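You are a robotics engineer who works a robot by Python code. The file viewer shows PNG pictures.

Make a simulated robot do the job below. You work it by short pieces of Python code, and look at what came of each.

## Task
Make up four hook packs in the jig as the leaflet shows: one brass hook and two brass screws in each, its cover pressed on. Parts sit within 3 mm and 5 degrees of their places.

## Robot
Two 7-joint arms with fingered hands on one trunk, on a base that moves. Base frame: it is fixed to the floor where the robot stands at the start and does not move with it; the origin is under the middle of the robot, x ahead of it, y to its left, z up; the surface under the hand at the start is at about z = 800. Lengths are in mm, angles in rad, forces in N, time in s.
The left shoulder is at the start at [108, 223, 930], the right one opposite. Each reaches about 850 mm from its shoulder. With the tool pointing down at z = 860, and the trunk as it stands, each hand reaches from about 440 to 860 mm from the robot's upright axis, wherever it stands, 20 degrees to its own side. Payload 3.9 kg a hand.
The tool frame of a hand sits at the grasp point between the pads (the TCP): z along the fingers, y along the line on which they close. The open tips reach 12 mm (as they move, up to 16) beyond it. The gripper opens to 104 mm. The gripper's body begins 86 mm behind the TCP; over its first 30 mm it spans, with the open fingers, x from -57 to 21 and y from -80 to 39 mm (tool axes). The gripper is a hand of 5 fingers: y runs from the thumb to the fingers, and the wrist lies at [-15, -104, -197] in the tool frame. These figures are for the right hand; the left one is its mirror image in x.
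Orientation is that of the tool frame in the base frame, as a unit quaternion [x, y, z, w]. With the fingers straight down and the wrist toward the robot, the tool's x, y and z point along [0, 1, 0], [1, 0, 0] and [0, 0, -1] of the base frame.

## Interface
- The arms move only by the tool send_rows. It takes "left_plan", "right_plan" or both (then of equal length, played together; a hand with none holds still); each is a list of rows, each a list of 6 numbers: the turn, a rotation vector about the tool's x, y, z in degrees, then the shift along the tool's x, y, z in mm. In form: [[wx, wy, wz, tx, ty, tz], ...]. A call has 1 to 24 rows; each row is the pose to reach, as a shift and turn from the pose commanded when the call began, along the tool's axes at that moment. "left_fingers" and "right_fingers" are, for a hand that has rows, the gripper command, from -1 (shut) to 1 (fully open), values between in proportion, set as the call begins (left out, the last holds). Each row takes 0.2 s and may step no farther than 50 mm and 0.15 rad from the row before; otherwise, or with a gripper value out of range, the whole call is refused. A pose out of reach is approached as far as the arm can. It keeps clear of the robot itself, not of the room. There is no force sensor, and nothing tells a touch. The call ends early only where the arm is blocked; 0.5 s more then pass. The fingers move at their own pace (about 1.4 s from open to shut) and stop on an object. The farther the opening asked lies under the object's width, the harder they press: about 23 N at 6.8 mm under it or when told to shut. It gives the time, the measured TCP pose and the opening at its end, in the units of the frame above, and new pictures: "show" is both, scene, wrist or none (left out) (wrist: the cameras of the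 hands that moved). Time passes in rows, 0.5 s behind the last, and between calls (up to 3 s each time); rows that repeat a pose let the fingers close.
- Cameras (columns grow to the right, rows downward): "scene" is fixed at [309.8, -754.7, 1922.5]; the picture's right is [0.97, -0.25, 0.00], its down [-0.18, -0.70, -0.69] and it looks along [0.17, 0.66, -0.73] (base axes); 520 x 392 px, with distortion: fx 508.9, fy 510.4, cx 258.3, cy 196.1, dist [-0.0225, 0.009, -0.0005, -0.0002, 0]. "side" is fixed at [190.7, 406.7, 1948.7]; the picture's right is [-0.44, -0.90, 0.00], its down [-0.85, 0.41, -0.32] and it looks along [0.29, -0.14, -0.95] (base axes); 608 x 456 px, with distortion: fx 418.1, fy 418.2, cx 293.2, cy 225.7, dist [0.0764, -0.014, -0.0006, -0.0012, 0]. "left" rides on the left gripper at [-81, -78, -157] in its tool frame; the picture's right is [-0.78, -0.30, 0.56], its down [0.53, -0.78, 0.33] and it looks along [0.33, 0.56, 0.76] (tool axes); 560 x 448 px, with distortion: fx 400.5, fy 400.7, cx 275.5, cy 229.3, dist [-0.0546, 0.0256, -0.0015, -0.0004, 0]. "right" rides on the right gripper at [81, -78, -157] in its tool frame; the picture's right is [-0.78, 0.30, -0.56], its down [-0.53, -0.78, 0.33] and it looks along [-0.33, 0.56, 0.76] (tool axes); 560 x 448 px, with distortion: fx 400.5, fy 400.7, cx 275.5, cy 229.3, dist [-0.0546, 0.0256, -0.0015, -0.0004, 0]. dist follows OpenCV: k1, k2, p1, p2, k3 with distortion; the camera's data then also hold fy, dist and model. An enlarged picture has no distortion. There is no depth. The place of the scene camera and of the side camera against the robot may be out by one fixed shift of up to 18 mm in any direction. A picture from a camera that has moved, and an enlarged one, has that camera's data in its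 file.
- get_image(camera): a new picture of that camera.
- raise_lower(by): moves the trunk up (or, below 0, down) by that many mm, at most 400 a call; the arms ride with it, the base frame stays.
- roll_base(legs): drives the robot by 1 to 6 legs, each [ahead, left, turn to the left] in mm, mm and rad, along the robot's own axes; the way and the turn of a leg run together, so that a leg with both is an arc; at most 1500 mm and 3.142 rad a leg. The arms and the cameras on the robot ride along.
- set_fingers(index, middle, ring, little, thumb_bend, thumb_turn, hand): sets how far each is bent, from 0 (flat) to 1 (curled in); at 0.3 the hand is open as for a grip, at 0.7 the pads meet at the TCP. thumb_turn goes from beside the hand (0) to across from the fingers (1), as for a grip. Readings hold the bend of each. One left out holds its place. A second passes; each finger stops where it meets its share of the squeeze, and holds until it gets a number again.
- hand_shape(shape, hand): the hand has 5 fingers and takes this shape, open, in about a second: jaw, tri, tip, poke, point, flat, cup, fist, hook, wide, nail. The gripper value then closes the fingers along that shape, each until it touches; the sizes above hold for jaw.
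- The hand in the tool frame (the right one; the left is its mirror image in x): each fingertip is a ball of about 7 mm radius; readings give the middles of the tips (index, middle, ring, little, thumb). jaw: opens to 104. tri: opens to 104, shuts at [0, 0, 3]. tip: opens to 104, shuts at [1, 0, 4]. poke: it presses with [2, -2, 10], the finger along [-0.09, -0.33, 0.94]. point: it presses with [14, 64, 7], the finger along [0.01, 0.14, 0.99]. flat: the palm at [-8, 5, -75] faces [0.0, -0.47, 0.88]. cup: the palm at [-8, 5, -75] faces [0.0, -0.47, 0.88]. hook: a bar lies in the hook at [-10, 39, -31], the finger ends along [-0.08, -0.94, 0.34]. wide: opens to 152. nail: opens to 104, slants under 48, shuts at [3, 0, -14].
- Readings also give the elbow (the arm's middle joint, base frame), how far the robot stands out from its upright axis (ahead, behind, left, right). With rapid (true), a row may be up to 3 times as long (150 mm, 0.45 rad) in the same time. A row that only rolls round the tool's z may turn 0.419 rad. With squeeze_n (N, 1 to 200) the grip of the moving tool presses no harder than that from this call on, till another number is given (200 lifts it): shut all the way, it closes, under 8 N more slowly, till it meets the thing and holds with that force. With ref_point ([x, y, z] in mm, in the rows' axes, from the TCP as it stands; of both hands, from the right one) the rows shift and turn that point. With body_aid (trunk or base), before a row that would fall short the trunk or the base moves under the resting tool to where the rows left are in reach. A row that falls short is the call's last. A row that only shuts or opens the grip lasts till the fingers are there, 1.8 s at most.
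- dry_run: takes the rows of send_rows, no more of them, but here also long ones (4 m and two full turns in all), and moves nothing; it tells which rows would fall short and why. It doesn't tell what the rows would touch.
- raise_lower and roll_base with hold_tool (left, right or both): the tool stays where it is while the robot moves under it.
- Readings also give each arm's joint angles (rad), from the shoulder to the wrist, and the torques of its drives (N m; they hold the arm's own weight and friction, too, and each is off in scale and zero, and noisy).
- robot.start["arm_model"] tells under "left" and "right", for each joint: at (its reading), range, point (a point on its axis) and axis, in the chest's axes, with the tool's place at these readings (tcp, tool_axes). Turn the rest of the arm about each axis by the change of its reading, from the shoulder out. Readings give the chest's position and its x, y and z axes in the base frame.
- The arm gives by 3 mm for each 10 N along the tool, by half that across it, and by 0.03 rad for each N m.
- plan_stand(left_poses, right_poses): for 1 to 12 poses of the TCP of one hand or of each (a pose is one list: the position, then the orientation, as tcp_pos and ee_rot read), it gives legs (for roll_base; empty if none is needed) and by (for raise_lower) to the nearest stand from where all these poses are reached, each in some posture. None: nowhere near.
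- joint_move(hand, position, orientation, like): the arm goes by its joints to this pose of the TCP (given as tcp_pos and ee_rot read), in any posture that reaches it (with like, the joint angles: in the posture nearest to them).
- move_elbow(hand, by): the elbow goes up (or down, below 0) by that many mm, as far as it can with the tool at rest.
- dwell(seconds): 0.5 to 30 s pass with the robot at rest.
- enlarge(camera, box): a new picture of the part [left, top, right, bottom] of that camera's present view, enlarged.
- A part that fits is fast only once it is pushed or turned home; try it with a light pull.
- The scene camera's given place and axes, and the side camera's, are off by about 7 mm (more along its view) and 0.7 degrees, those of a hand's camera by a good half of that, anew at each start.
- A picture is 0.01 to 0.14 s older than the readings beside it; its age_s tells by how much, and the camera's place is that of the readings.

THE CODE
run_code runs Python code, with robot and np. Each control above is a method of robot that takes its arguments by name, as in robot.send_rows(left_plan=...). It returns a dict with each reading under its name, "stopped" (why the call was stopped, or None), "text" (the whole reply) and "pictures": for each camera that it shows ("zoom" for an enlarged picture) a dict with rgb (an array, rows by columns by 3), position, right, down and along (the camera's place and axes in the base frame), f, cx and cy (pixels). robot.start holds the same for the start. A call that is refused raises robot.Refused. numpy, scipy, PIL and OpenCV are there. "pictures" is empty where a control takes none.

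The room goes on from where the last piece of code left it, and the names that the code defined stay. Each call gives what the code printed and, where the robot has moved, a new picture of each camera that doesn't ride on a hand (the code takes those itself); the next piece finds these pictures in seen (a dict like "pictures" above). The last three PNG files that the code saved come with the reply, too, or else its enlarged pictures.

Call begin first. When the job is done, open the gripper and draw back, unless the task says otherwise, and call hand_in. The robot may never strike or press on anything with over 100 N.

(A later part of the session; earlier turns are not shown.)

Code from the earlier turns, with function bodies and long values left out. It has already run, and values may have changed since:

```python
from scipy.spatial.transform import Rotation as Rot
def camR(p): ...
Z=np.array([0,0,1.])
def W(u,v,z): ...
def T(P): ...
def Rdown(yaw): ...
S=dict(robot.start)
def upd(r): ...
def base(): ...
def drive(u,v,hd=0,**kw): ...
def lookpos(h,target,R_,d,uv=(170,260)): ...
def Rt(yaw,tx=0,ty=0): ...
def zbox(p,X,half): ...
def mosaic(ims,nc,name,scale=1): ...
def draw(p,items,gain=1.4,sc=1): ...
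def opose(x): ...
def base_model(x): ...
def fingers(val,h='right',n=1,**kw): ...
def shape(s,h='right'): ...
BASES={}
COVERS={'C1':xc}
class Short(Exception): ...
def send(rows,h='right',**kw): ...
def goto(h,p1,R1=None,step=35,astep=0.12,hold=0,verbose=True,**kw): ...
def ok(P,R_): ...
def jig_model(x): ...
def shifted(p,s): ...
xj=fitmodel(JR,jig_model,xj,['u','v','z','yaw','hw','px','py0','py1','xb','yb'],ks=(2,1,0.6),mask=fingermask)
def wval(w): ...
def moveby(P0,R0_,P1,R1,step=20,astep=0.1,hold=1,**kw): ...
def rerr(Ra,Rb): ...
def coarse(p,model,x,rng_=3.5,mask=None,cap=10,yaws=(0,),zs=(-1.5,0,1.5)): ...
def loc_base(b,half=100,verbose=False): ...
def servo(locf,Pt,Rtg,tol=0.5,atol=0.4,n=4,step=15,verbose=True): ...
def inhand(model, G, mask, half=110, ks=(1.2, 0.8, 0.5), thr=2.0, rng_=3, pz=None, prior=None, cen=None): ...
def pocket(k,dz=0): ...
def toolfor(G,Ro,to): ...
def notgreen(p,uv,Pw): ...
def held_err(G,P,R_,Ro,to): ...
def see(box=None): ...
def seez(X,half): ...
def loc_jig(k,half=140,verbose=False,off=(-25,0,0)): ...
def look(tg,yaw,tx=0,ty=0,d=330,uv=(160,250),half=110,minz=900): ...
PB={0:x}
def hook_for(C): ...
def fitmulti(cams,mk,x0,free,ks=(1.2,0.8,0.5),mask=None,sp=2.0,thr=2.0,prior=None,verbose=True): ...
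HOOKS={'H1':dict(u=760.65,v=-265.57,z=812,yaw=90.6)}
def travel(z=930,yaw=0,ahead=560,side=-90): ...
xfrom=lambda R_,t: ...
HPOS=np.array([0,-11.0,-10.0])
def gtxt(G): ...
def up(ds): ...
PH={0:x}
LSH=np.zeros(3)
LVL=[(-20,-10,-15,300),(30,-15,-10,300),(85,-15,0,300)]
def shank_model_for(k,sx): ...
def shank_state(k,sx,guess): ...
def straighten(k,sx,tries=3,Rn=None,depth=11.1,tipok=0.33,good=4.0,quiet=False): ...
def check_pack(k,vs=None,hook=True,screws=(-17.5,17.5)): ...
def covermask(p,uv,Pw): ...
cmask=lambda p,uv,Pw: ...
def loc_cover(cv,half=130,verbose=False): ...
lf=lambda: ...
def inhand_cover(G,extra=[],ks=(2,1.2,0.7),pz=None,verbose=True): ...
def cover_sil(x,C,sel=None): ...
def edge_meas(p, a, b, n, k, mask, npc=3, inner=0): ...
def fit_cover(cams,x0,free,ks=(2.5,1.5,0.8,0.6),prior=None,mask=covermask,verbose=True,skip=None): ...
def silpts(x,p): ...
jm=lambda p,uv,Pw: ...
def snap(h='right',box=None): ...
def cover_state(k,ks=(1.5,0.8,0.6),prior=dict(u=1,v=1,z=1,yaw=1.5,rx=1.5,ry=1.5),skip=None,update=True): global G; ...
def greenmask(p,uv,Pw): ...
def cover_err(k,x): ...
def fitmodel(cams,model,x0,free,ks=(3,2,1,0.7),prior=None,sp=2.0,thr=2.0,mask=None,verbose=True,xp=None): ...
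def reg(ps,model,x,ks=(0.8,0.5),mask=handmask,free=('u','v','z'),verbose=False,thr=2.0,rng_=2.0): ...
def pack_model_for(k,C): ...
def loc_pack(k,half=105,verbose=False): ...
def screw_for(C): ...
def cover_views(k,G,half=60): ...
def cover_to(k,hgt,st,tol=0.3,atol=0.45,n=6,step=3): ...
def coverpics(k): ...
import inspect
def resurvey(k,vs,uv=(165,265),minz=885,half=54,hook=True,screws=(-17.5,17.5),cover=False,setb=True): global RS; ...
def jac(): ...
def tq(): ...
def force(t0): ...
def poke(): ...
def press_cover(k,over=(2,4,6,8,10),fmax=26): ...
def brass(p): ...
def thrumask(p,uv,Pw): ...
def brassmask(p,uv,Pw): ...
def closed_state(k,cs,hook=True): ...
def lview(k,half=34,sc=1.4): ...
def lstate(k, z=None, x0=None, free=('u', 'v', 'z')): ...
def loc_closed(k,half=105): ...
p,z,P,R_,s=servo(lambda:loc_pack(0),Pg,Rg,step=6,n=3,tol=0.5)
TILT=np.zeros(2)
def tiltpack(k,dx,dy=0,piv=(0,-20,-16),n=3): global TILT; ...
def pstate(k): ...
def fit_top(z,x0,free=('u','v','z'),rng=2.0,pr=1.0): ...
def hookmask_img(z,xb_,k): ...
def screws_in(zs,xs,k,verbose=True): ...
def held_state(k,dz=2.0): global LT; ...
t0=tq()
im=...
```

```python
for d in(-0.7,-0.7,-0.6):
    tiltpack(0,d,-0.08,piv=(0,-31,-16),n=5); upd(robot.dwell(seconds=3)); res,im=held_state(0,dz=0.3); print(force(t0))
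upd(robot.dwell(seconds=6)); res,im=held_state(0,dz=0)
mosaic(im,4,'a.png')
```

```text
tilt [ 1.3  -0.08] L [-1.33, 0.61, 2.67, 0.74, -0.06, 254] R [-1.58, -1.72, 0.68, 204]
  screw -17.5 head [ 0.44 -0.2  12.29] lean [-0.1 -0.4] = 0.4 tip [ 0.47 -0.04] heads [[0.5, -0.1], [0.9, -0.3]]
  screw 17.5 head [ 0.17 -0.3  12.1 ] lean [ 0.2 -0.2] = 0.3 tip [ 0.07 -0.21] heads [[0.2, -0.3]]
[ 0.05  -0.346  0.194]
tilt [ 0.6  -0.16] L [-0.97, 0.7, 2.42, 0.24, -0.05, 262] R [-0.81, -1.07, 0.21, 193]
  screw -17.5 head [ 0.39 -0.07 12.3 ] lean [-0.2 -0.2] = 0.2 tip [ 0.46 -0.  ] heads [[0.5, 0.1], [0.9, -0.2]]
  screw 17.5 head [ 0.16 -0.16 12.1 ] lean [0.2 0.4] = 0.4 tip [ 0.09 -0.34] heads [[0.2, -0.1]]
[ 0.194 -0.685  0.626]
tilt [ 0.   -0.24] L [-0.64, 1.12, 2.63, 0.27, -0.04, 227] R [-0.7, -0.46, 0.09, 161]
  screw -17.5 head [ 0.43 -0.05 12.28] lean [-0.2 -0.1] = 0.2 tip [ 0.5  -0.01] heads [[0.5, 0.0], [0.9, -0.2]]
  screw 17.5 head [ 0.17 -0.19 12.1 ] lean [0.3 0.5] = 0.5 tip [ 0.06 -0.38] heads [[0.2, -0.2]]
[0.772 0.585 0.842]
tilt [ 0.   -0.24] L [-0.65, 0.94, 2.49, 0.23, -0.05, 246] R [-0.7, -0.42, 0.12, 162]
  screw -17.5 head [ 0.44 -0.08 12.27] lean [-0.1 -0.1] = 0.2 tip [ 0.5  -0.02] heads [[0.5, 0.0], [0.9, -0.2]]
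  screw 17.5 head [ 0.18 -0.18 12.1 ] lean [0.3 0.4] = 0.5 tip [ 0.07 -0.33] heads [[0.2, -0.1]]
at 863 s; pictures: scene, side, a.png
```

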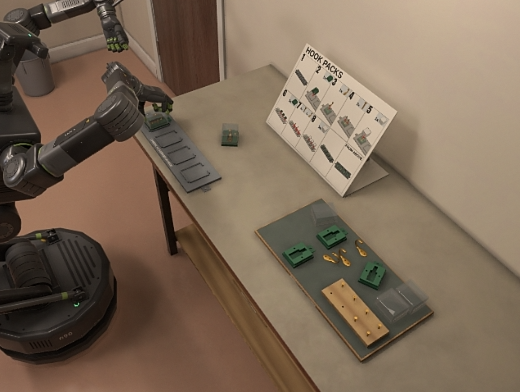

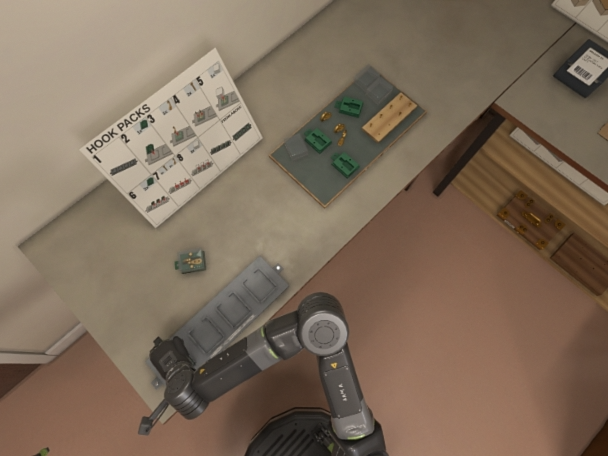

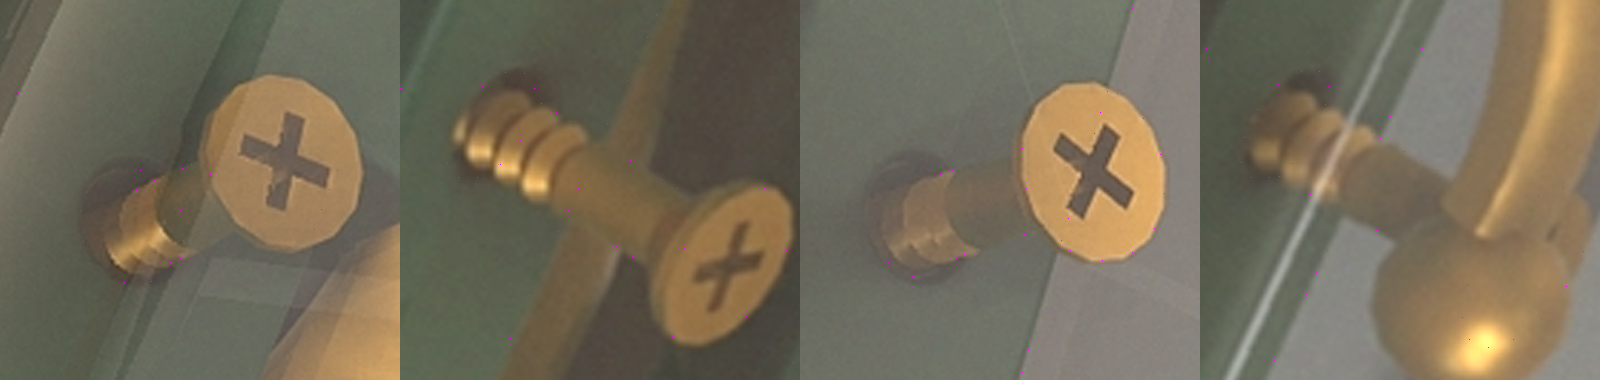

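```python
TILT[:]=0
fingers(wval(66),n=4,squeeze_n=3); res,im=held_state(0,dz=0)
fingers(wval(80),n=4); res,im=held_state(0,dz=0)
up((3,8,16,28,42,55)); a,_=lstate(0)
mosaic(im+[a],3,'a.png')
```

```text
tilt [0. 0.] L [-0.7, 0.93, 2.44, 0.22, -0.04, 242] R [-1.31, -0.43, 0.59, 202]
  screw -17.5 head [ 0.39 -0.1  12.31] lean [-0.2 -0.2] = 0.3 tip [0.48 0.01] heads [[0.5, 0.0], [0.9, -0.2]]
  screw 17.5 head [ 0.13 -0.18 12.1 ] lean [0.1 0.3] = 0.3 tip [ 0.1  -0.32] heads [[0.2, -0.2]]
tilt [0. 0.] L [-0.81, 0.46, 2.25, 0.22, -0.08, 269] R [-1.34, -0.48, 0.55, 206]
  screw -17.5 head [ 0.41 -0.09 12.29] lean [-0.2 -0.3] = 0.4 tip [0.52 0.03] heads [[0.5, -0.0], [0.9, -0.2]]
  screw 17.5 head [ 0.15 -0.19 12.1 ] lean [ 0.2 -0. ] = 0.2 tip [ 0.08 -0.18] heads [[0.2, -0.2]]
base {'u': -0.8, 'v': 0.22, 'z': 1.95} 281 heads [[0.9, -0.27], [1.23, -2.53]]
at 867 s; pictures: scene, side
```

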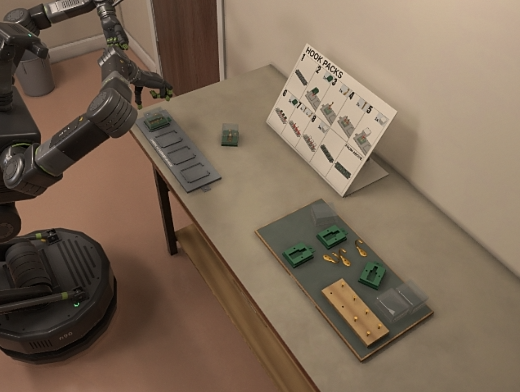

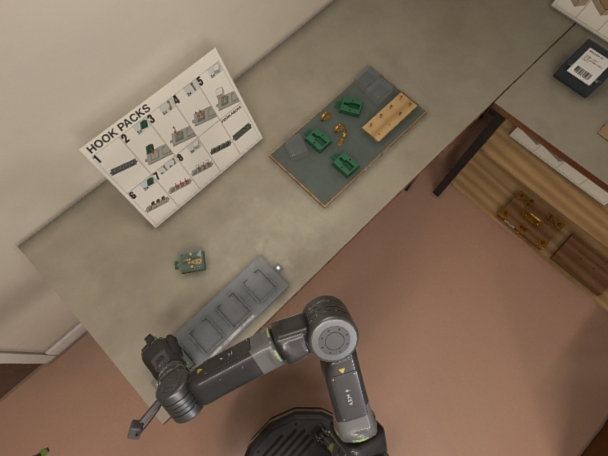

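```python
def survey_closed(k,vs=None,cover=True,screws=True,hook=True,uv=(165,265),minz=885):
    global RS
    Rb,tb=opose(PB[k]); ws=[]; cs=[]
    for a in vs or LVL:
        R_=Rt(*a[:3]);P=lookpos('right',tb+Z*6,R_,a[3],uv)
        if P[2]<minz or not ok(P,R_): print('skip',a,T(P));continue
        goto('right',P,R_,hold=2,verbose=False); p,z=seez(tb,100*300/a[3]); c=see(zbox(p,tb+Z*6,54*300/a[3]))
        try: s=reg(z,jig_model,dict(xj,bottom=False),mask=lambda p,uv,Pw: ~greenmask(p,uv,Pw)&covermask(p,uv,Pw),rng_=1.2)
        except Short as e: print(e); s=np.zeros(3)
        ws.append(shifted(z,s)); cs.append(shifted(c,s))
    RS=(ws,cs); return eval_closed(k,ws,cs,cover,screws,hook)
def eval_closed(k,ws,cs,cover=True,screws=True,hook=True):
    xs=[fit_top(c,PB[k],rng=3,pr=2) for c in cs]; Rp,tp=pocket(k,16.6)
    # meet the sight lines of the single fits
    A=np.zeros((3,3));b_=np.zeros(3)
    for c,x in zip(cs,xs):
        t=opose(x)[1]; d=t-c['position']; d/=np.linalg.norm(d); M=np.eye(3)-np.outer(d,d)*0.98; A+=M; b_+=M@t
    t=T(np.linalg.solve(A,b_)); x=dict(u=t[0],v=t[1],z=t[2],yaw=PB[k]['yaw'],rx=0,ry=0,toponly=True)
    xs=[fit_top(c,x,rng=1.5) for c in cs]; zs=[shifted(c,opose(x)[1]-opose(xx)[1]) for c,xx in zip(cs,xs)]
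    x=fitmodel(zs,base_model,x,['yaw','rx','ry'],ks=(0.6,0.4),mask=thrumask,thr=1.2,sp=1,verbose=False)
    print('base in pocket',(Rp.T@(opose(x)[1]-tp)).round(2),'yaw %.2f'%(x['yaw']-xj['yaw']),'tilt %.2f %.2f'%(x['rx'],x['ry']),[xx['_n'] for xx in xs])
    dz=pocket(k,16.6)[1][2]-x['z']; dz=0 if abs(dz)>1 else dz
    PB[k]=dict(u=x['u'],v=x['v'],z=x['z']+dz,yaw=x['yaw']); Rb,tb=opose(PB[k]); xs=[fit_top(c,PB[k],rng=1.5) for c in cs]; sh=[tb-opose(xx)[1] for xx in xs]; zs=[shifted(c,s) for c,s in zip(cs,sh)]; ims=[]; it=lambda z:[base_model(dict(PB[k],toponly=True))]
    xh=None
    if hook:
        xh=fitmulti(zs,hook_for,xfrom(Rb,tb+Rb@HPOS),['u','v','z','yaw','rx','ry'],ks=(2,1.2,0.6),mask=brassmask,verbose=False); Ro,to=opose(xh); PH[k]=xh
        print('hook off',(Rb.T@(to-tb)-HPOS).round(2),np.degrees(Rot.from_matrix(Rb.T@Ro).as_rotvec()).round(1))
    res=None
    if screws: res,_=screws_in(zs,[PB[k]]*len(zs),k)
    ims=[draw(z,it(z)+([hook_for(z['position'])(xh)] if xh else []),gain=1.7) for z in zs]
    if cover:
        w2=[shifted(w,s) for w,s in zip(ws,sh)]
        xc_=fit_cover(w2,dict(PB[k],z=PB[k]['z']-7.5,rx=0,ry=0),['u','v','z','yaw','rx','ry'],ks=(3,1.5,0.8,0.6),verbose=False); print('cover',cover_err(k,xc_),xc_['_q'])
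        ims+=[draw(z,[silpts(xc_,z)]) for z in w2]
    return ims
ims=survey_closed(0); mosaic(ims,3,'a.png')
```

```text
base in pocket [ 0.34  0.74 -0.02] yaw 0.03 tilt -0.04 0.04 [213, 307, 221]
hook off [-0.98  0.56 -0.15] [ 0.4 -0.2  0.9]
  screw -17.5 head [ 0.41 -0.33 12.21] lean [-0.4 -0.1] = 0.4 tip [ 0.57 -0.27] heads [[0.5, -0.3], [0.4, -0.1], [0.2, -0.3]]
  screw 17.5 head [ 0.07 -0.37 12.27] lean [-0.2  0.2] = 0.3 tip [ 0.14 -0.45] heads [[0.3, -0.2], [0.1, -0.1], [-0.1, -0.3]]
cover (array([-0.202, -0.22 , -7.743]), array([-0.625,  0.266,  0.525])) (45, 0.07357633055267178, 3)
at 873 s; pictures: scene, side, a.png
```

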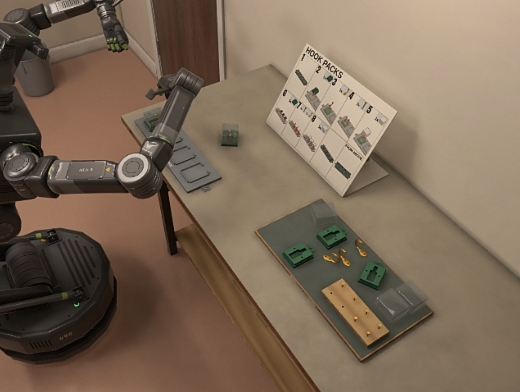

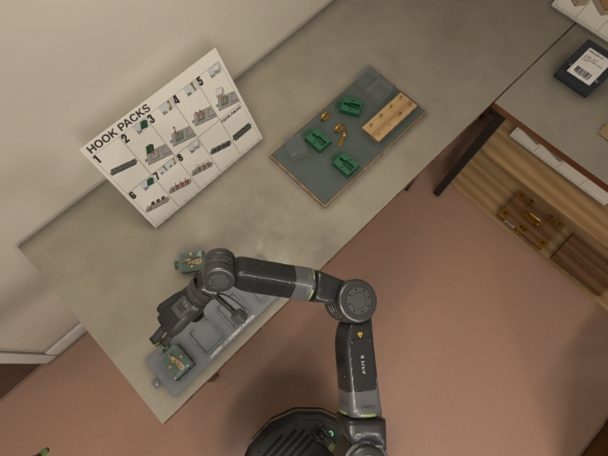

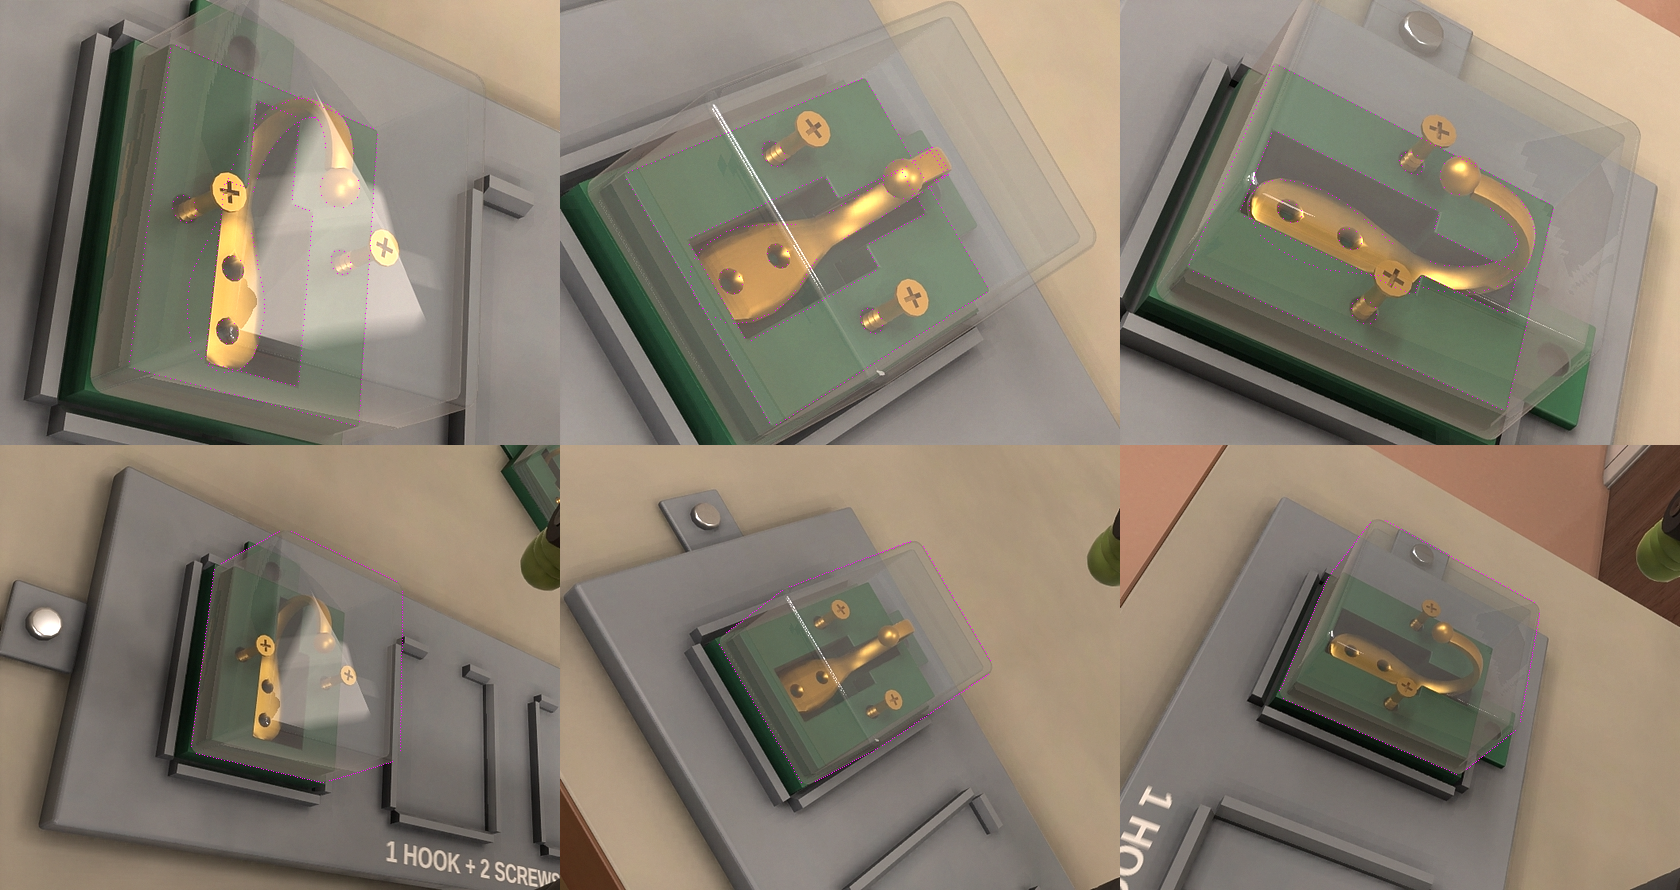

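```python
travel(z=935,side=-55); drive(20,190)
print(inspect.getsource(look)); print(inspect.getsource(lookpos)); print(BASES, HOOKS, COVERS)
p=snap('scene',[255,35,400,200]); mosaic([draw(p,[],gain=1.0,sc=2)],1,'a.png')
```

```text
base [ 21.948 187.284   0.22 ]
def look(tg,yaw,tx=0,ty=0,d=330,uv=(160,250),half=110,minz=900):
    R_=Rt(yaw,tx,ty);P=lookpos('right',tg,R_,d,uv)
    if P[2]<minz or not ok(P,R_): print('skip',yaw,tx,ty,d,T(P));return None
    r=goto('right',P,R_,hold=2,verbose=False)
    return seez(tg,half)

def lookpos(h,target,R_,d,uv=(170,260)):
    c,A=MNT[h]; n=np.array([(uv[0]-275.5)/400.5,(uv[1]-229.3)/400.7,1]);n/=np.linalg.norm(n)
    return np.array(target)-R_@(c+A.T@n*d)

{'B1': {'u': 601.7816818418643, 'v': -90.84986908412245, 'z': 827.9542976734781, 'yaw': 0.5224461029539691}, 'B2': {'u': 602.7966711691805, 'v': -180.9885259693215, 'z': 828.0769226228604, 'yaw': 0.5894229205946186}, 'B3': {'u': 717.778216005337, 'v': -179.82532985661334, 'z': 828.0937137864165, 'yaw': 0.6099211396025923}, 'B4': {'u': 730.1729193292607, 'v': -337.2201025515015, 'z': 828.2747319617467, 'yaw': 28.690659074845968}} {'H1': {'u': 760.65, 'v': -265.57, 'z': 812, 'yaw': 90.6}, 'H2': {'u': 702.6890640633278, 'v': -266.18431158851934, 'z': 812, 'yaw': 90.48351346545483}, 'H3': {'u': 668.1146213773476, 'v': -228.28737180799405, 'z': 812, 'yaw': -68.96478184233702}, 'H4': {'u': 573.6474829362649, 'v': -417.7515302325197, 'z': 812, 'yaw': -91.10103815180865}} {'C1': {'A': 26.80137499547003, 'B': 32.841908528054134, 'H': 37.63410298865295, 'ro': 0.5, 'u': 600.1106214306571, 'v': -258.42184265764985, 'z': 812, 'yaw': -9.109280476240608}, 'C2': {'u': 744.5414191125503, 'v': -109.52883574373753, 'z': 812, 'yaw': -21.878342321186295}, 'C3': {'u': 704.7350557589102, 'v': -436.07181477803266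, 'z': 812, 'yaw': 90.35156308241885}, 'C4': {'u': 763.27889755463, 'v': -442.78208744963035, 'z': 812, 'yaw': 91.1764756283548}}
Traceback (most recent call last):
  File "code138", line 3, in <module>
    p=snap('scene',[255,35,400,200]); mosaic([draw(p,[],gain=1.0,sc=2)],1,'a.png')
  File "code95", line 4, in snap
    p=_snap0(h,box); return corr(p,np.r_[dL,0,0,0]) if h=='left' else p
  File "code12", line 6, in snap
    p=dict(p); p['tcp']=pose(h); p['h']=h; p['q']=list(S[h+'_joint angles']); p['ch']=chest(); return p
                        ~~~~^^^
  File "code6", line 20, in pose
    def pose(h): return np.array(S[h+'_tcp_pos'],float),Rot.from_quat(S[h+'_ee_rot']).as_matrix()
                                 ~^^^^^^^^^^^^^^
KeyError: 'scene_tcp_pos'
at 879 s; pictures: scene, side, 2827_zoom.png
```

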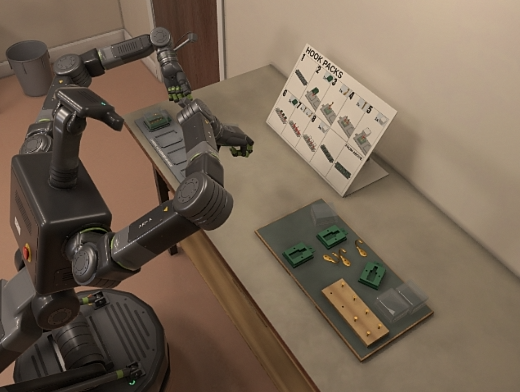

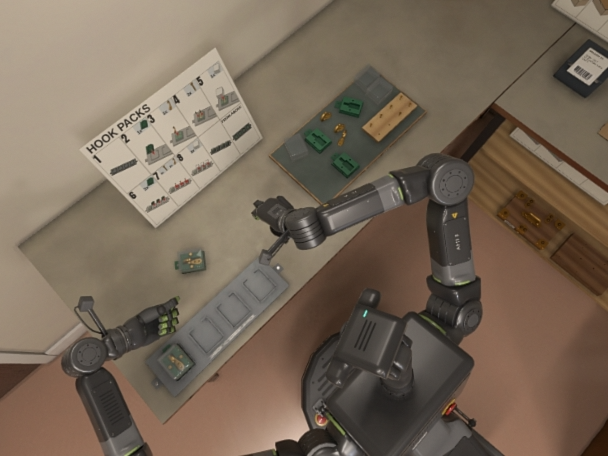

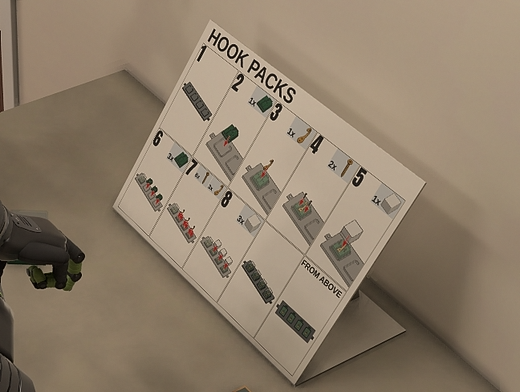

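```python
def approach_base(b,stand=None):
    Rb,tb=opose(b); Rg=Rdown(b['yaw']); travel(z=935,side=-55)
    drive(*(stand or (45+max(0,b['u']-640)*0.0,b['v']+45)))
    if S['right_shape']!='tri': shape('tri')
    fingers(wval(78),n=1,squeeze_n=10)
    assert ok(tb+Z*0.8,Rg)
    goto('right',tb+Z*60,Rg,hold=1,verbose=False)
    p,z=seez(tb,110); s=reg(z,base_model,b,mask=greenmask,rng_=5); print('first shift',T(s))
    moveby(p['tool'][0]+s,p['tool'][1],tb+Z*16,Rg,step=15)
    servo(lambda:loc_base(b),tb+Z*16,Rg,n=2,tol=0.7)
    p,z,P,R_,s=servo(lambda:loc_base(b),tb+Z*0.8,Rg,step=6,n=3)
    return (R_.T@Rb,R_.T@(tb-P)),[draw(z,[base_model(b)]),draw(p,[])]
G,ims=approach_base(BASES['B2']); print(G); mosaic(ims,2,'a.png')
```

```text
base [  44.152 -134.002   -0.066]
first shift [0.141 0.152 0.593]
servo it 0 err [ 0.195 -0.29  -0.173] [ 0.018  0.044 -0.32 ] shift [ 0.201  0.171 -0.202]
servo it 1 err [ 0.016 -0.012  0.196] [0.02  0.132 0.232] shift [ 0.03  -0.195  0.377]
(array([[-1.   , -0.004,  0.   ],
       [-0.004,  1.   , -0.002],
       [-0.   , -0.002, -1.   ]]), array([ 0.012, -0.013,  0.996]))
at 886 s; pictures: scene, side, a.png
```

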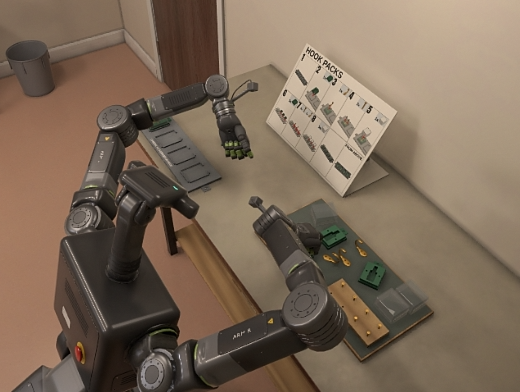

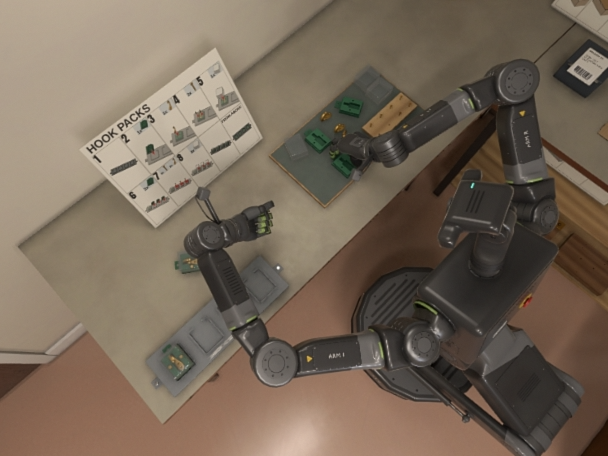

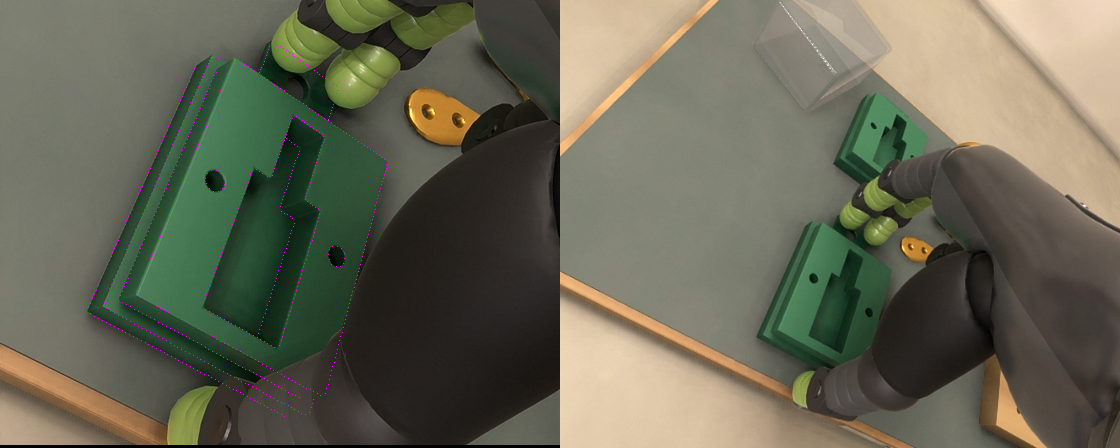

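```python
def lift_base(G):
    fingers(-1,n=1,squeeze_n=10); send([[0]*6]*3); print(S['right_gripper_width'],S['right_fingertips'])
    up((2,5,10,20,35,55,80,100,100))
    G,p,z,x=inhand(base_model,G,greenmask); return G,[draw(z,[base_model(x)]),draw(p,[])]
G,ims=lift_base(G); mosaic(ims,2,'a.png')
```

```text
55.1 [[7.7, 33.9, 3.9], [-8.9, 35.0, 3.6], [-25.4, -5.5, -65.1], [-36.2, -6.0, -70.1], [-0.5, -35.8, 3.2]]
fit n 297 inl 276 med 0.063 {'u': 603.54, 'v': -180.87, 'z': 925.79, 'yaw': 0.91, 'rx': 0.35, 'ry': 1.64}
in hand t [-0.454  0.712  2.195] change [-0.465  0.725  1.199] [-0.428  1.691 -0.357]
at 890 s; pictures: scene, side, a.png
```

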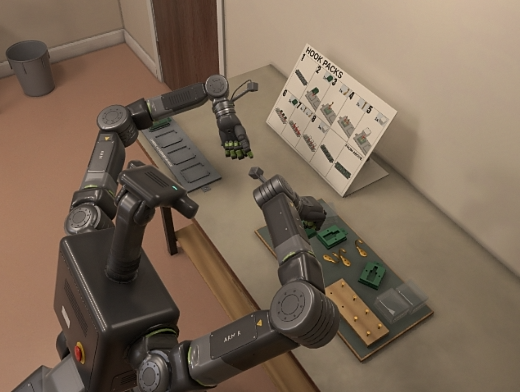

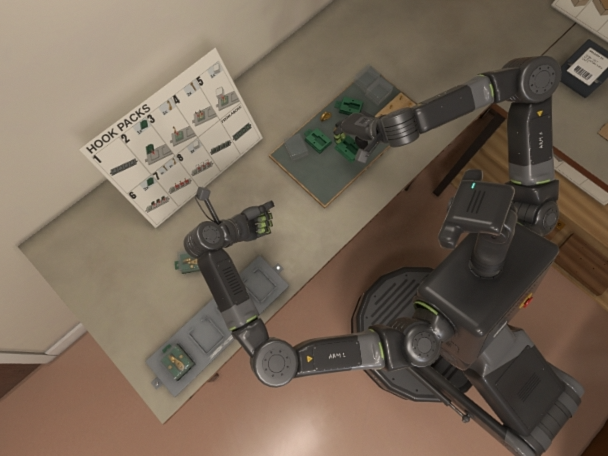

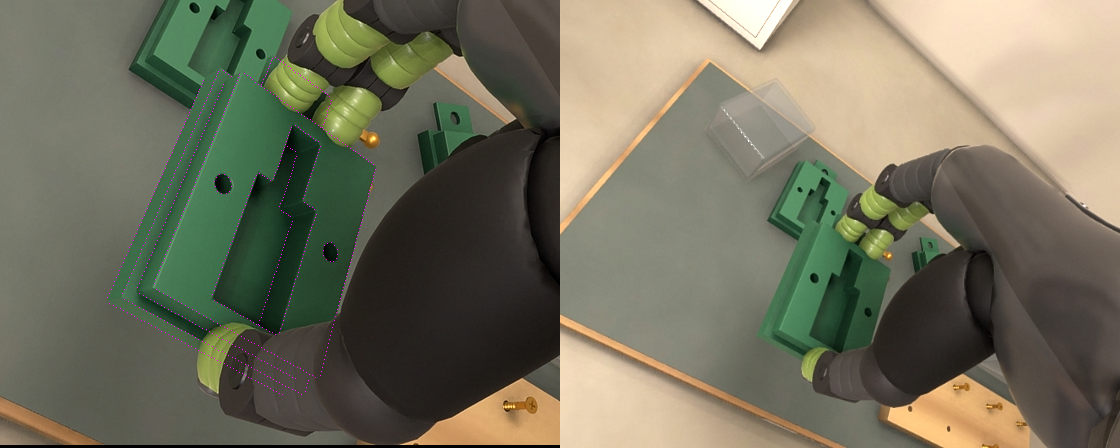

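```python
def carry_base(k,G):
    Rp,tp=pocket(k,16.6); b_=base(); goto('right',W(b_[0]+555,b_[1]-55,930),Rdown(0),step=25,verbose=False)
    drive(-38,T(tp)[1]+45)
    Pt,Rg=toolfor(G,Rp,tp+Z*55); goto('right',Pt,Rg,step=20,hold=1,verbose=False)
    G,p,z,x=inhand(base_model,G,greenmask)
    p,z=seez(tp+Rp@[-25,0,-16],140); s=reg(z,jig_model,xj,mask=notgreen,rng_=4); print('first shift',T(s))
    Pt,Rg=toolfor(G,Rp,tp+Z*22); moveby(p['tool'][0]+s,p['tool'][1],Pt,Rg,step=12)
    Pt,Rg=toolfor(G,Rp,tp+Z*10); p,z,P,R_,s=servo(lambda:loc_jig(k),Pt,Rg,step=6,n=4,tol=0.4)
    print('held',held_err(G,P,R_,Rp,tp))
    return G,[draw(z,[jig_model(xj),base_model(xfrom(R_@G[0],P+R_@G[1]))]),draw(lview2(tp,60),[])]
def lview2(X,half):
    pl=snap('left'); pl=shifted(pl,camR(pl).T@LSH); zl=snap('left',zbox(pl,X,half)); return shifted(zl,camR(zl).T@LSH)
G,ims=carry_base(1,G); mosaic(ims,2,'a.png')
```

```text
base [-43.157 482.028   0.22 ]
fit n 305 inl 288 med 0.056 {'u': 513.42, 'v': 437.8, 'z': 882.0, 'yaw': 0.34, 'rx': 0.03, 'ry': -0.69}
in hand t [-0.134  1.122  2.664] change [0.32 0.41 0.47] [-0.163 -0.747  0.231]
first shift [ 0.7    1.101 -0.474]
servo it 4 err [-0.133  1.354 -0.319] [-0.257  0.473 -0.071] shift [ 0.508 -0.413  0.591]
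held (array([-1.342, -0.146,  9.673]), array([-0.475, -0.254, -0.071]))
at 900 s; pictures: scene, side, a.png
```

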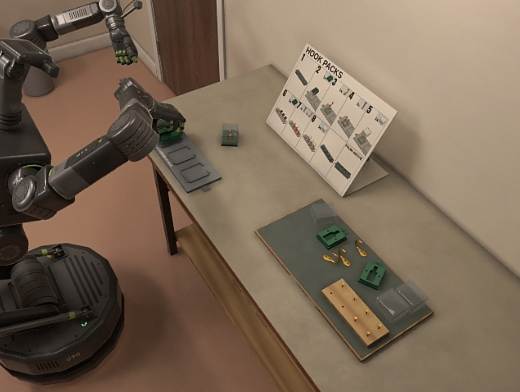

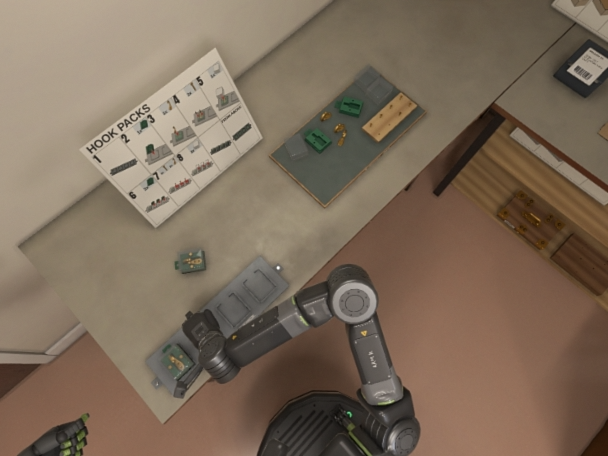

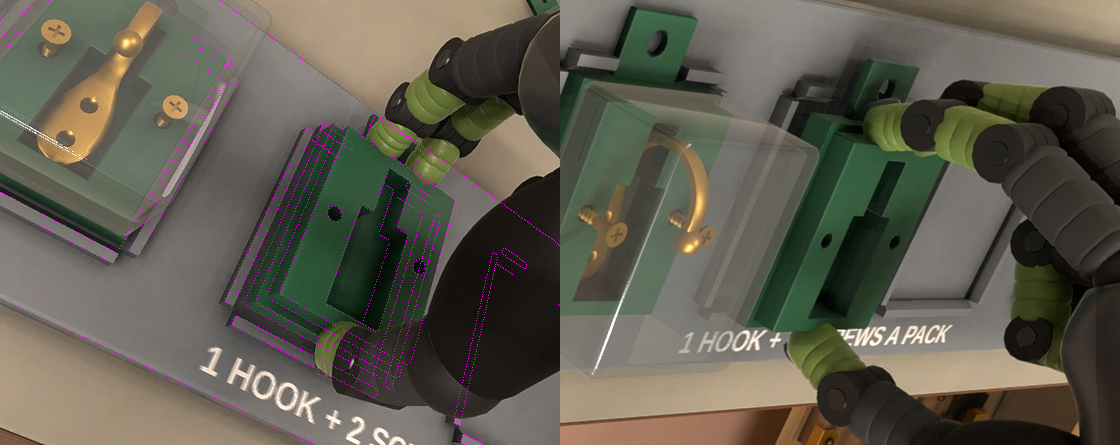

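```python
def servo(locf,Pt,Rtg,tol=0.5,atol=0.4,n=4,step=15,verbose=True):
    for it in range(n+1):
        p,z,P,R_,s=locf(); e=T(P-Pt); er=rerr(R_,Rtg)
        if (abs(e[:2]).max()<tol and abs(e[2])<tol*1.4 and abs(er).max()<atol*1.3) or it==n: break
        g=np.where(abs(e)>2,1.0,0.65); g[abs(e)<tol*0.5]=0
        R1=R_ if abs(er).max()<atol*1.1 else (Rtg if abs(er).max()>1.2 else Rot.from_rotvec(Rot.from_matrix(Rtg@R_.T).as_rotvec()*0.7).as_matrix()@R_)
        moveby(P,R_,P-W(*(e*g)),R1,step=step,hold=2)
    if verbose: print('servo it',it,'err',e,er,'shift',T(s))
    return p,z,P,R_,s
def place_base(k,G):
    Rp,tp=pocket(k,16.6)
    G,p,z,x=inhand(base_model,G,greenmask)
    Pt,Rg=toolfor(G,Rp,tp+Z*8.5); p,z,P,R_,s=servo(lambda:loc_jig(k),Pt,Rg,step=4,n=6,tol=0.45)
    e,er=held_err(G,P,R_,Rp,tp)
    if abs(e[:2]).max()>0.9: raise Short('not aligned %s'%e)
    Pt,Rg=toolfor(G,Rp,tp+Z*3); p,z,P,R_,s=servo(lambda:loc_jig(k),Pt,Rg,step=2,n=2,tol=0.7,atol=0.6)
    e,er=held_err(G,P,R_,Rp,tp); print('held',e,er); t0=tq()
    up(list(-np.linspace(0,e[2]+0.8,6)[1:])+[-e[2]-0.8]); p,z,P,R_,s=loc_jig(k); print('down',held_err(G,P,R_,Rp,tp),'F',force(t0))
    G2,p,z2,x=inhand(base_model,G,greenmask); print('refit',held_err(G2,P,R_,Rp,tp))
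    return G2,[draw(z,[jig_model(xj)]),draw(lview2(tp,60),[])]
G,ims=place_base(1,G); mosaic(ims,2,'a.png')
```

```text
fit n 297 inl 277 med 0.054 {'u': 513.65, 'v': 439.66, 'z': 835.33, 'yaw': 0.42, 'rx': -0.64, 'ry': 0.06}
in hand t [-0.01   1.075  2.408] change [ 0.124 -0.046 -0.257] [ 0.163  0.307 -0.121]
servo it 2 err [ 0.117 -0.312  0.428] [ 0.116 -0.033 -0.41 ] shift [-0.833 -0.258  0.951]
servo it 1 err [-0.473  0.023 -0.761] [ 0.251 -0.057 -0.314] shift [ 0.057 -0.248  0.497]
held [-0.031 -0.471  2.24 ] [ 0.059  0.25  -0.314]
down (array([ 0.048, -0.153, -0.028]), array([ 0.133,  0.061, -0.335])) F [ 0.856  1.459 -0.403]
fit n 309 inl 257 med 0.078 {'u': 514.74, 'v': 437.37, 'z': 826.01, 'yaw': 0.18, 'rx': -0.15, 'ry': 0.28}
in hand t [0.178 0.815 1.633] change [ 0.188 -0.26  -0.774] [ 0.282  0.218 -0.144]
refit (array([-0.157, -0.407,  0.744]), array([-0.151,  0.28 , -0.199]))
at 904 s; pictures: scene, side, a.png
```

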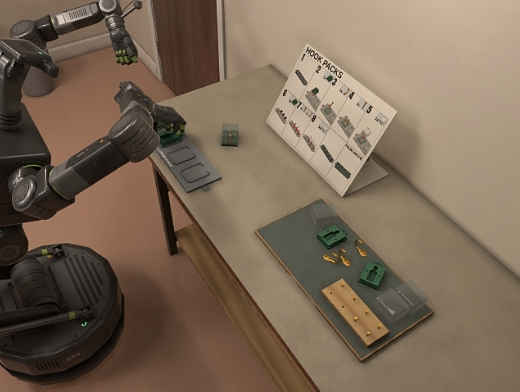

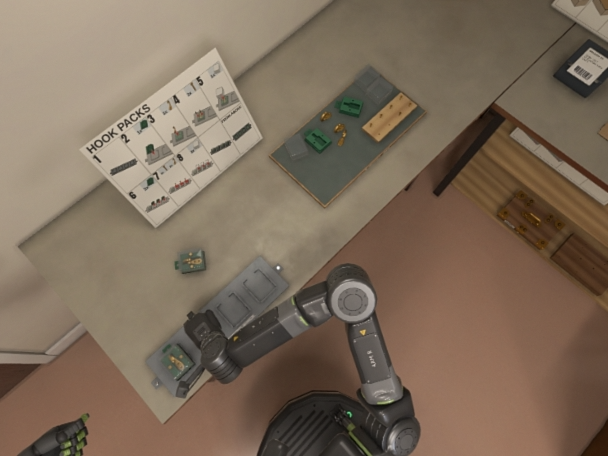

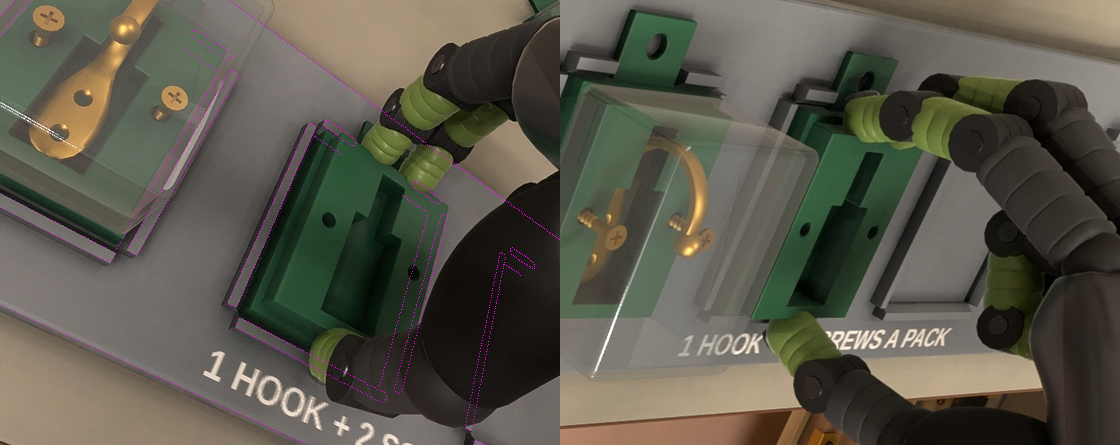

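```python
def release_base(k):
    up((-0.4,-0.7,-0.7)); fingers(wval(72),n=3); up((3,8,16,28,42,60))
    Rp,tp=pocket(k,16.6); t=T(tp); PB[k]=dict(u=t[0],v=t[1],z=t[2],yaw=xj['yaw'])
    return survey_closed(k,cover=False,screws=False,hook=False,minz=900)
ims=release_base(1); print(PB[1]); mosaic(ims,3,'a.png')
```

```text
base in pocket [-0.52 -0.71  1.58] yaw -0.40 tilt 0.00 -0.15 [359, 329, 356]
{'u': np.float64(513.6377169474484), 'v': np.float64(438.29162196079335), 'z': np.float64(827.5766589305802), 'yaw': -0.024947072235854444}
at 914 s; pictures: scene, side, a.png
```

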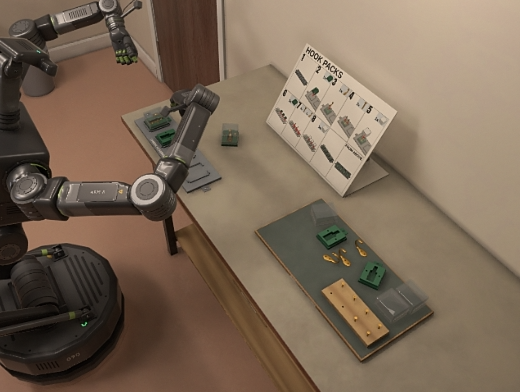

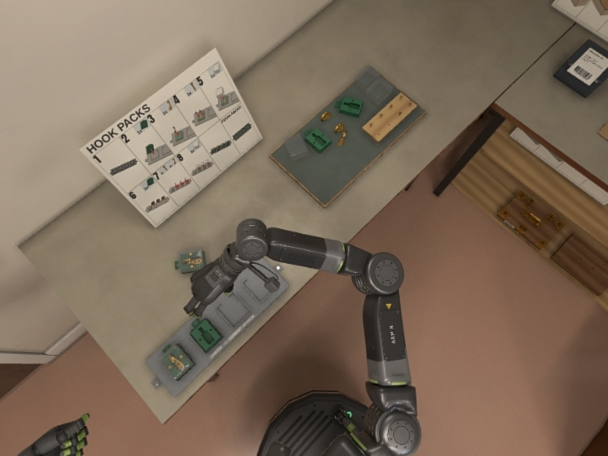

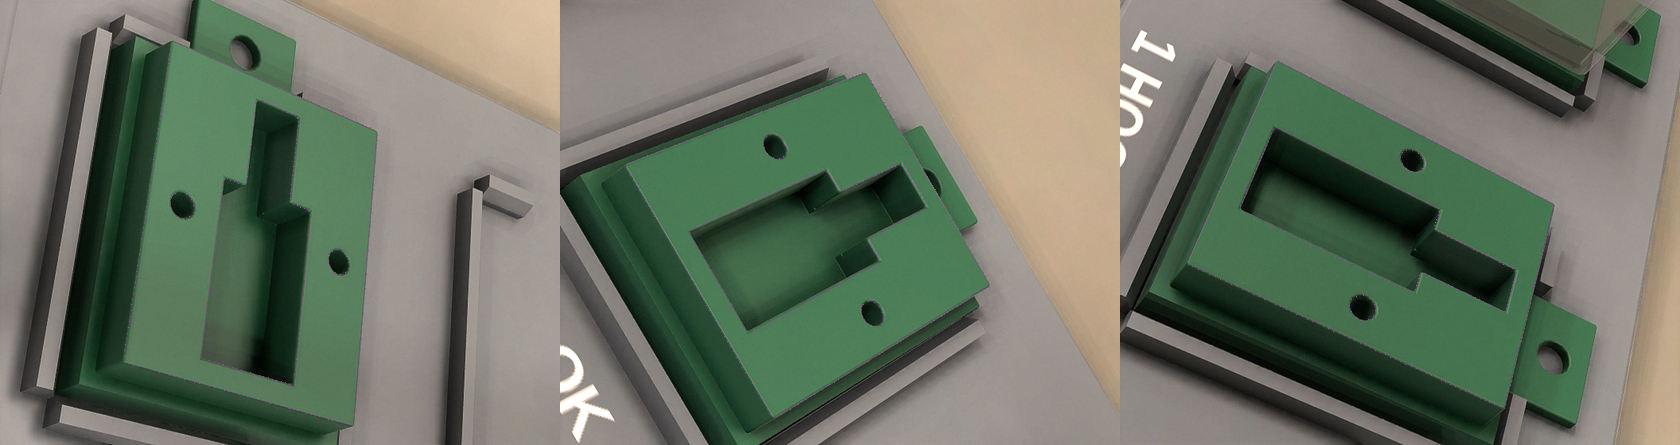

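```python
ws,cs=RS; k=1; Rp,tp=pocket(k,16.6)
def rel_in_pocket(k,cs):
    Rp,tp=pocket(k,16.6); t=T(tp); zs=[]
    for c in cs:
        m=lambda p,uv,Pw: ~greenmask(p,uv,Pw)&covermask(p,uv,Pw)
        x=coarse(c,jig_model,dict(xj,bottom=False),2.5,m,zs=(0,)); x=fitmodel([c],jig_model,x,['u','v','z'],ks=(0.8,0.5),mask=m,sp=1,prior=dict(u=1.5,v=1.5,z=1.5),verbose=False)
        s=W(*[xj[a]-x[a] for a in 'uvz']); print('jig shift',T(s).round(2),x['_n']); zs.append(shifted(c,s))
    return zs
zs=rel_in_pocket(1,cs)
x=fitmodel(zs,base_model,dict(PB[1],rx=0,ry=0),['u','v','z','yaw','rx','ry'],ks=(2,1.2,0.8,0.5),mask=greenmask); print(Rp.T@(opose(x)[1]-tp))
mosaic([draw(z,[jig_model(xj)]) for z in ws]+[draw(z,[jig_model(dict(xj,bottom=False)),base_model(x)]) for z in zs],3,'a.png')
```

```text
jig shift [-0.01  0.19  0.06] 325
jig shift [-0.41  0.14  0.01] 318
jig shift [-0.02  0.24 -0.34] 239
fit n 850 inl 578 med 0.141 {'u': 513.79, 'v': 438.84, 'z': 827.87, 'yaw': 0.13, 'rx': 0.13, 'ry': 0.56}
[-1.073 -0.55   1.88 ]
at 914 s; pictures: a.png
```

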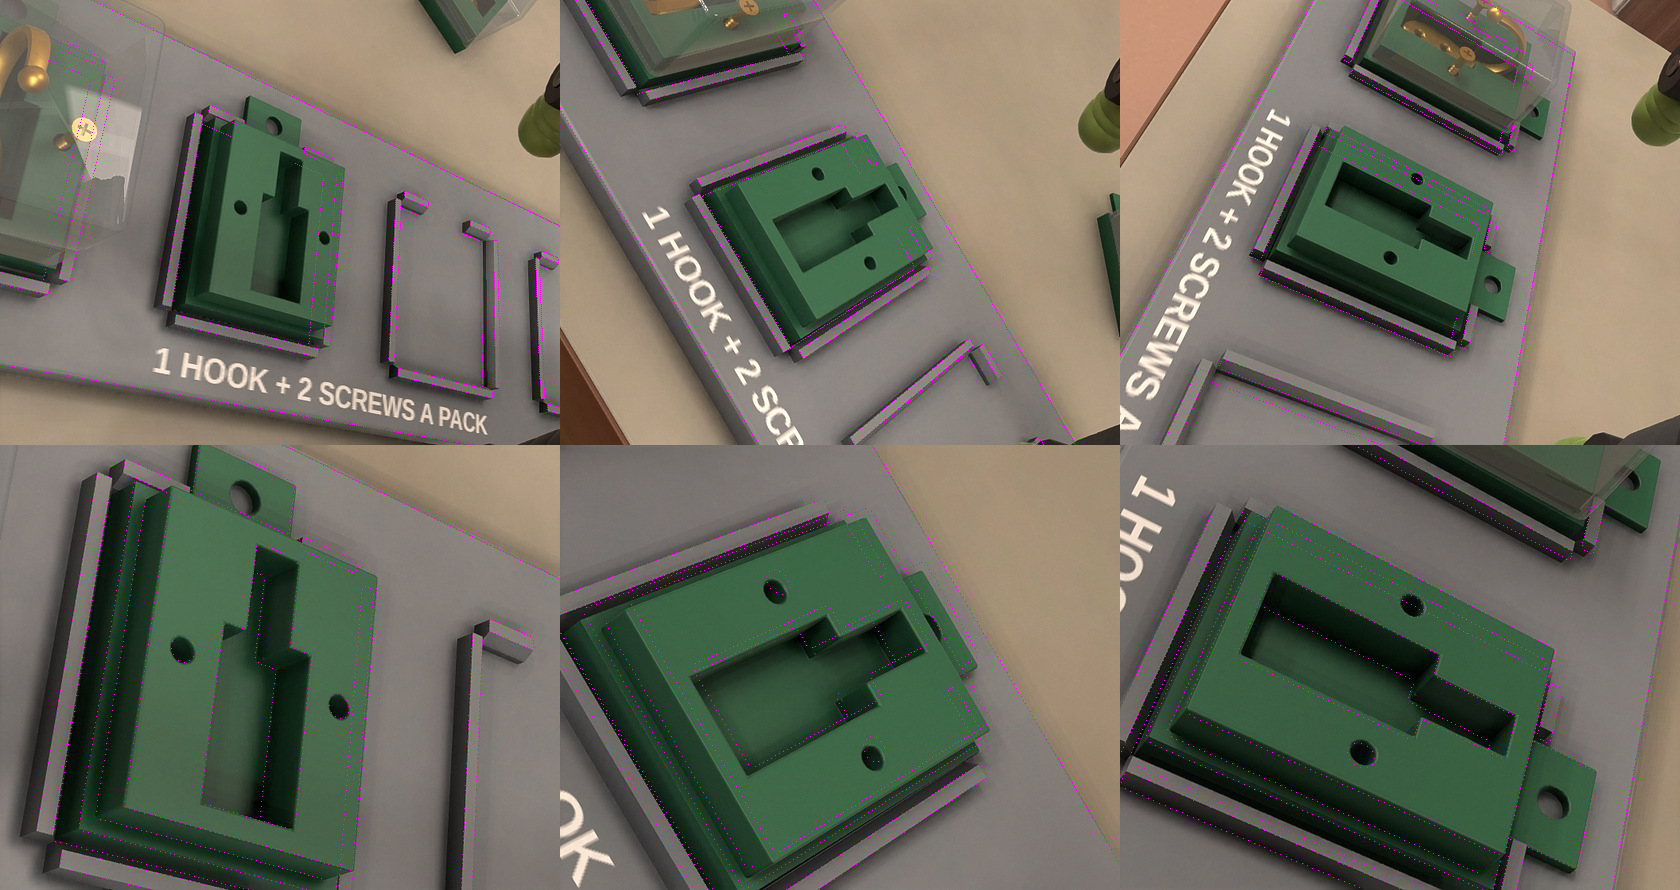

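```python
m=lambda p,uv,Pw: ~greenmask(p,uv,Pw)&covermask(p,uv,Pw)
def jigreg(z,rng=4.5):
    best=None
    for mod in(dict(xj,bottom=False),):
        x1=coarse(z,jig_model,mod,rng,m,zs=(0,))
        for x0 in(x1,mod):
            x=fitmodel([z],jig_model,x0,['u','v','z'],ks=(1.0,0.6),mask=m,sp=1.5,prior=dict(u=1.2,v=1.2,z=1.2),verbose=False,xp=mod)
            if best is None or x['_n']>best['_n']: best=x
    return W(*[xj[a]-best[a] for a in 'uvz']),best['_n']
sh=[]
for z in ws:
    s,n=jigreg(z); print(T(s),n); sh.append(s)
w2=[shifted(z,s) for z,s in zip(ws,sh)]; c2=[shifted(z,s) for z,s in zip(cs,sh)]
ims=eval_closed(1,w2,c2,False,False,False)
mosaic([draw(z,[jig_model(dict(xj,bottom=False))],sc=1.4) for z in w2],2,'a.png')
```

```text
[-0.004  0.008  0.005] 632
[ 0.028  0.001 -0.009] 473
[0.    0.015 0.006] 419
base in pocket [-0.55 -0.71  1.63] yaw -0.42 tilt -0.03 -0.14 [381, 320, 376]
at 914 s; pictures: a.png
```

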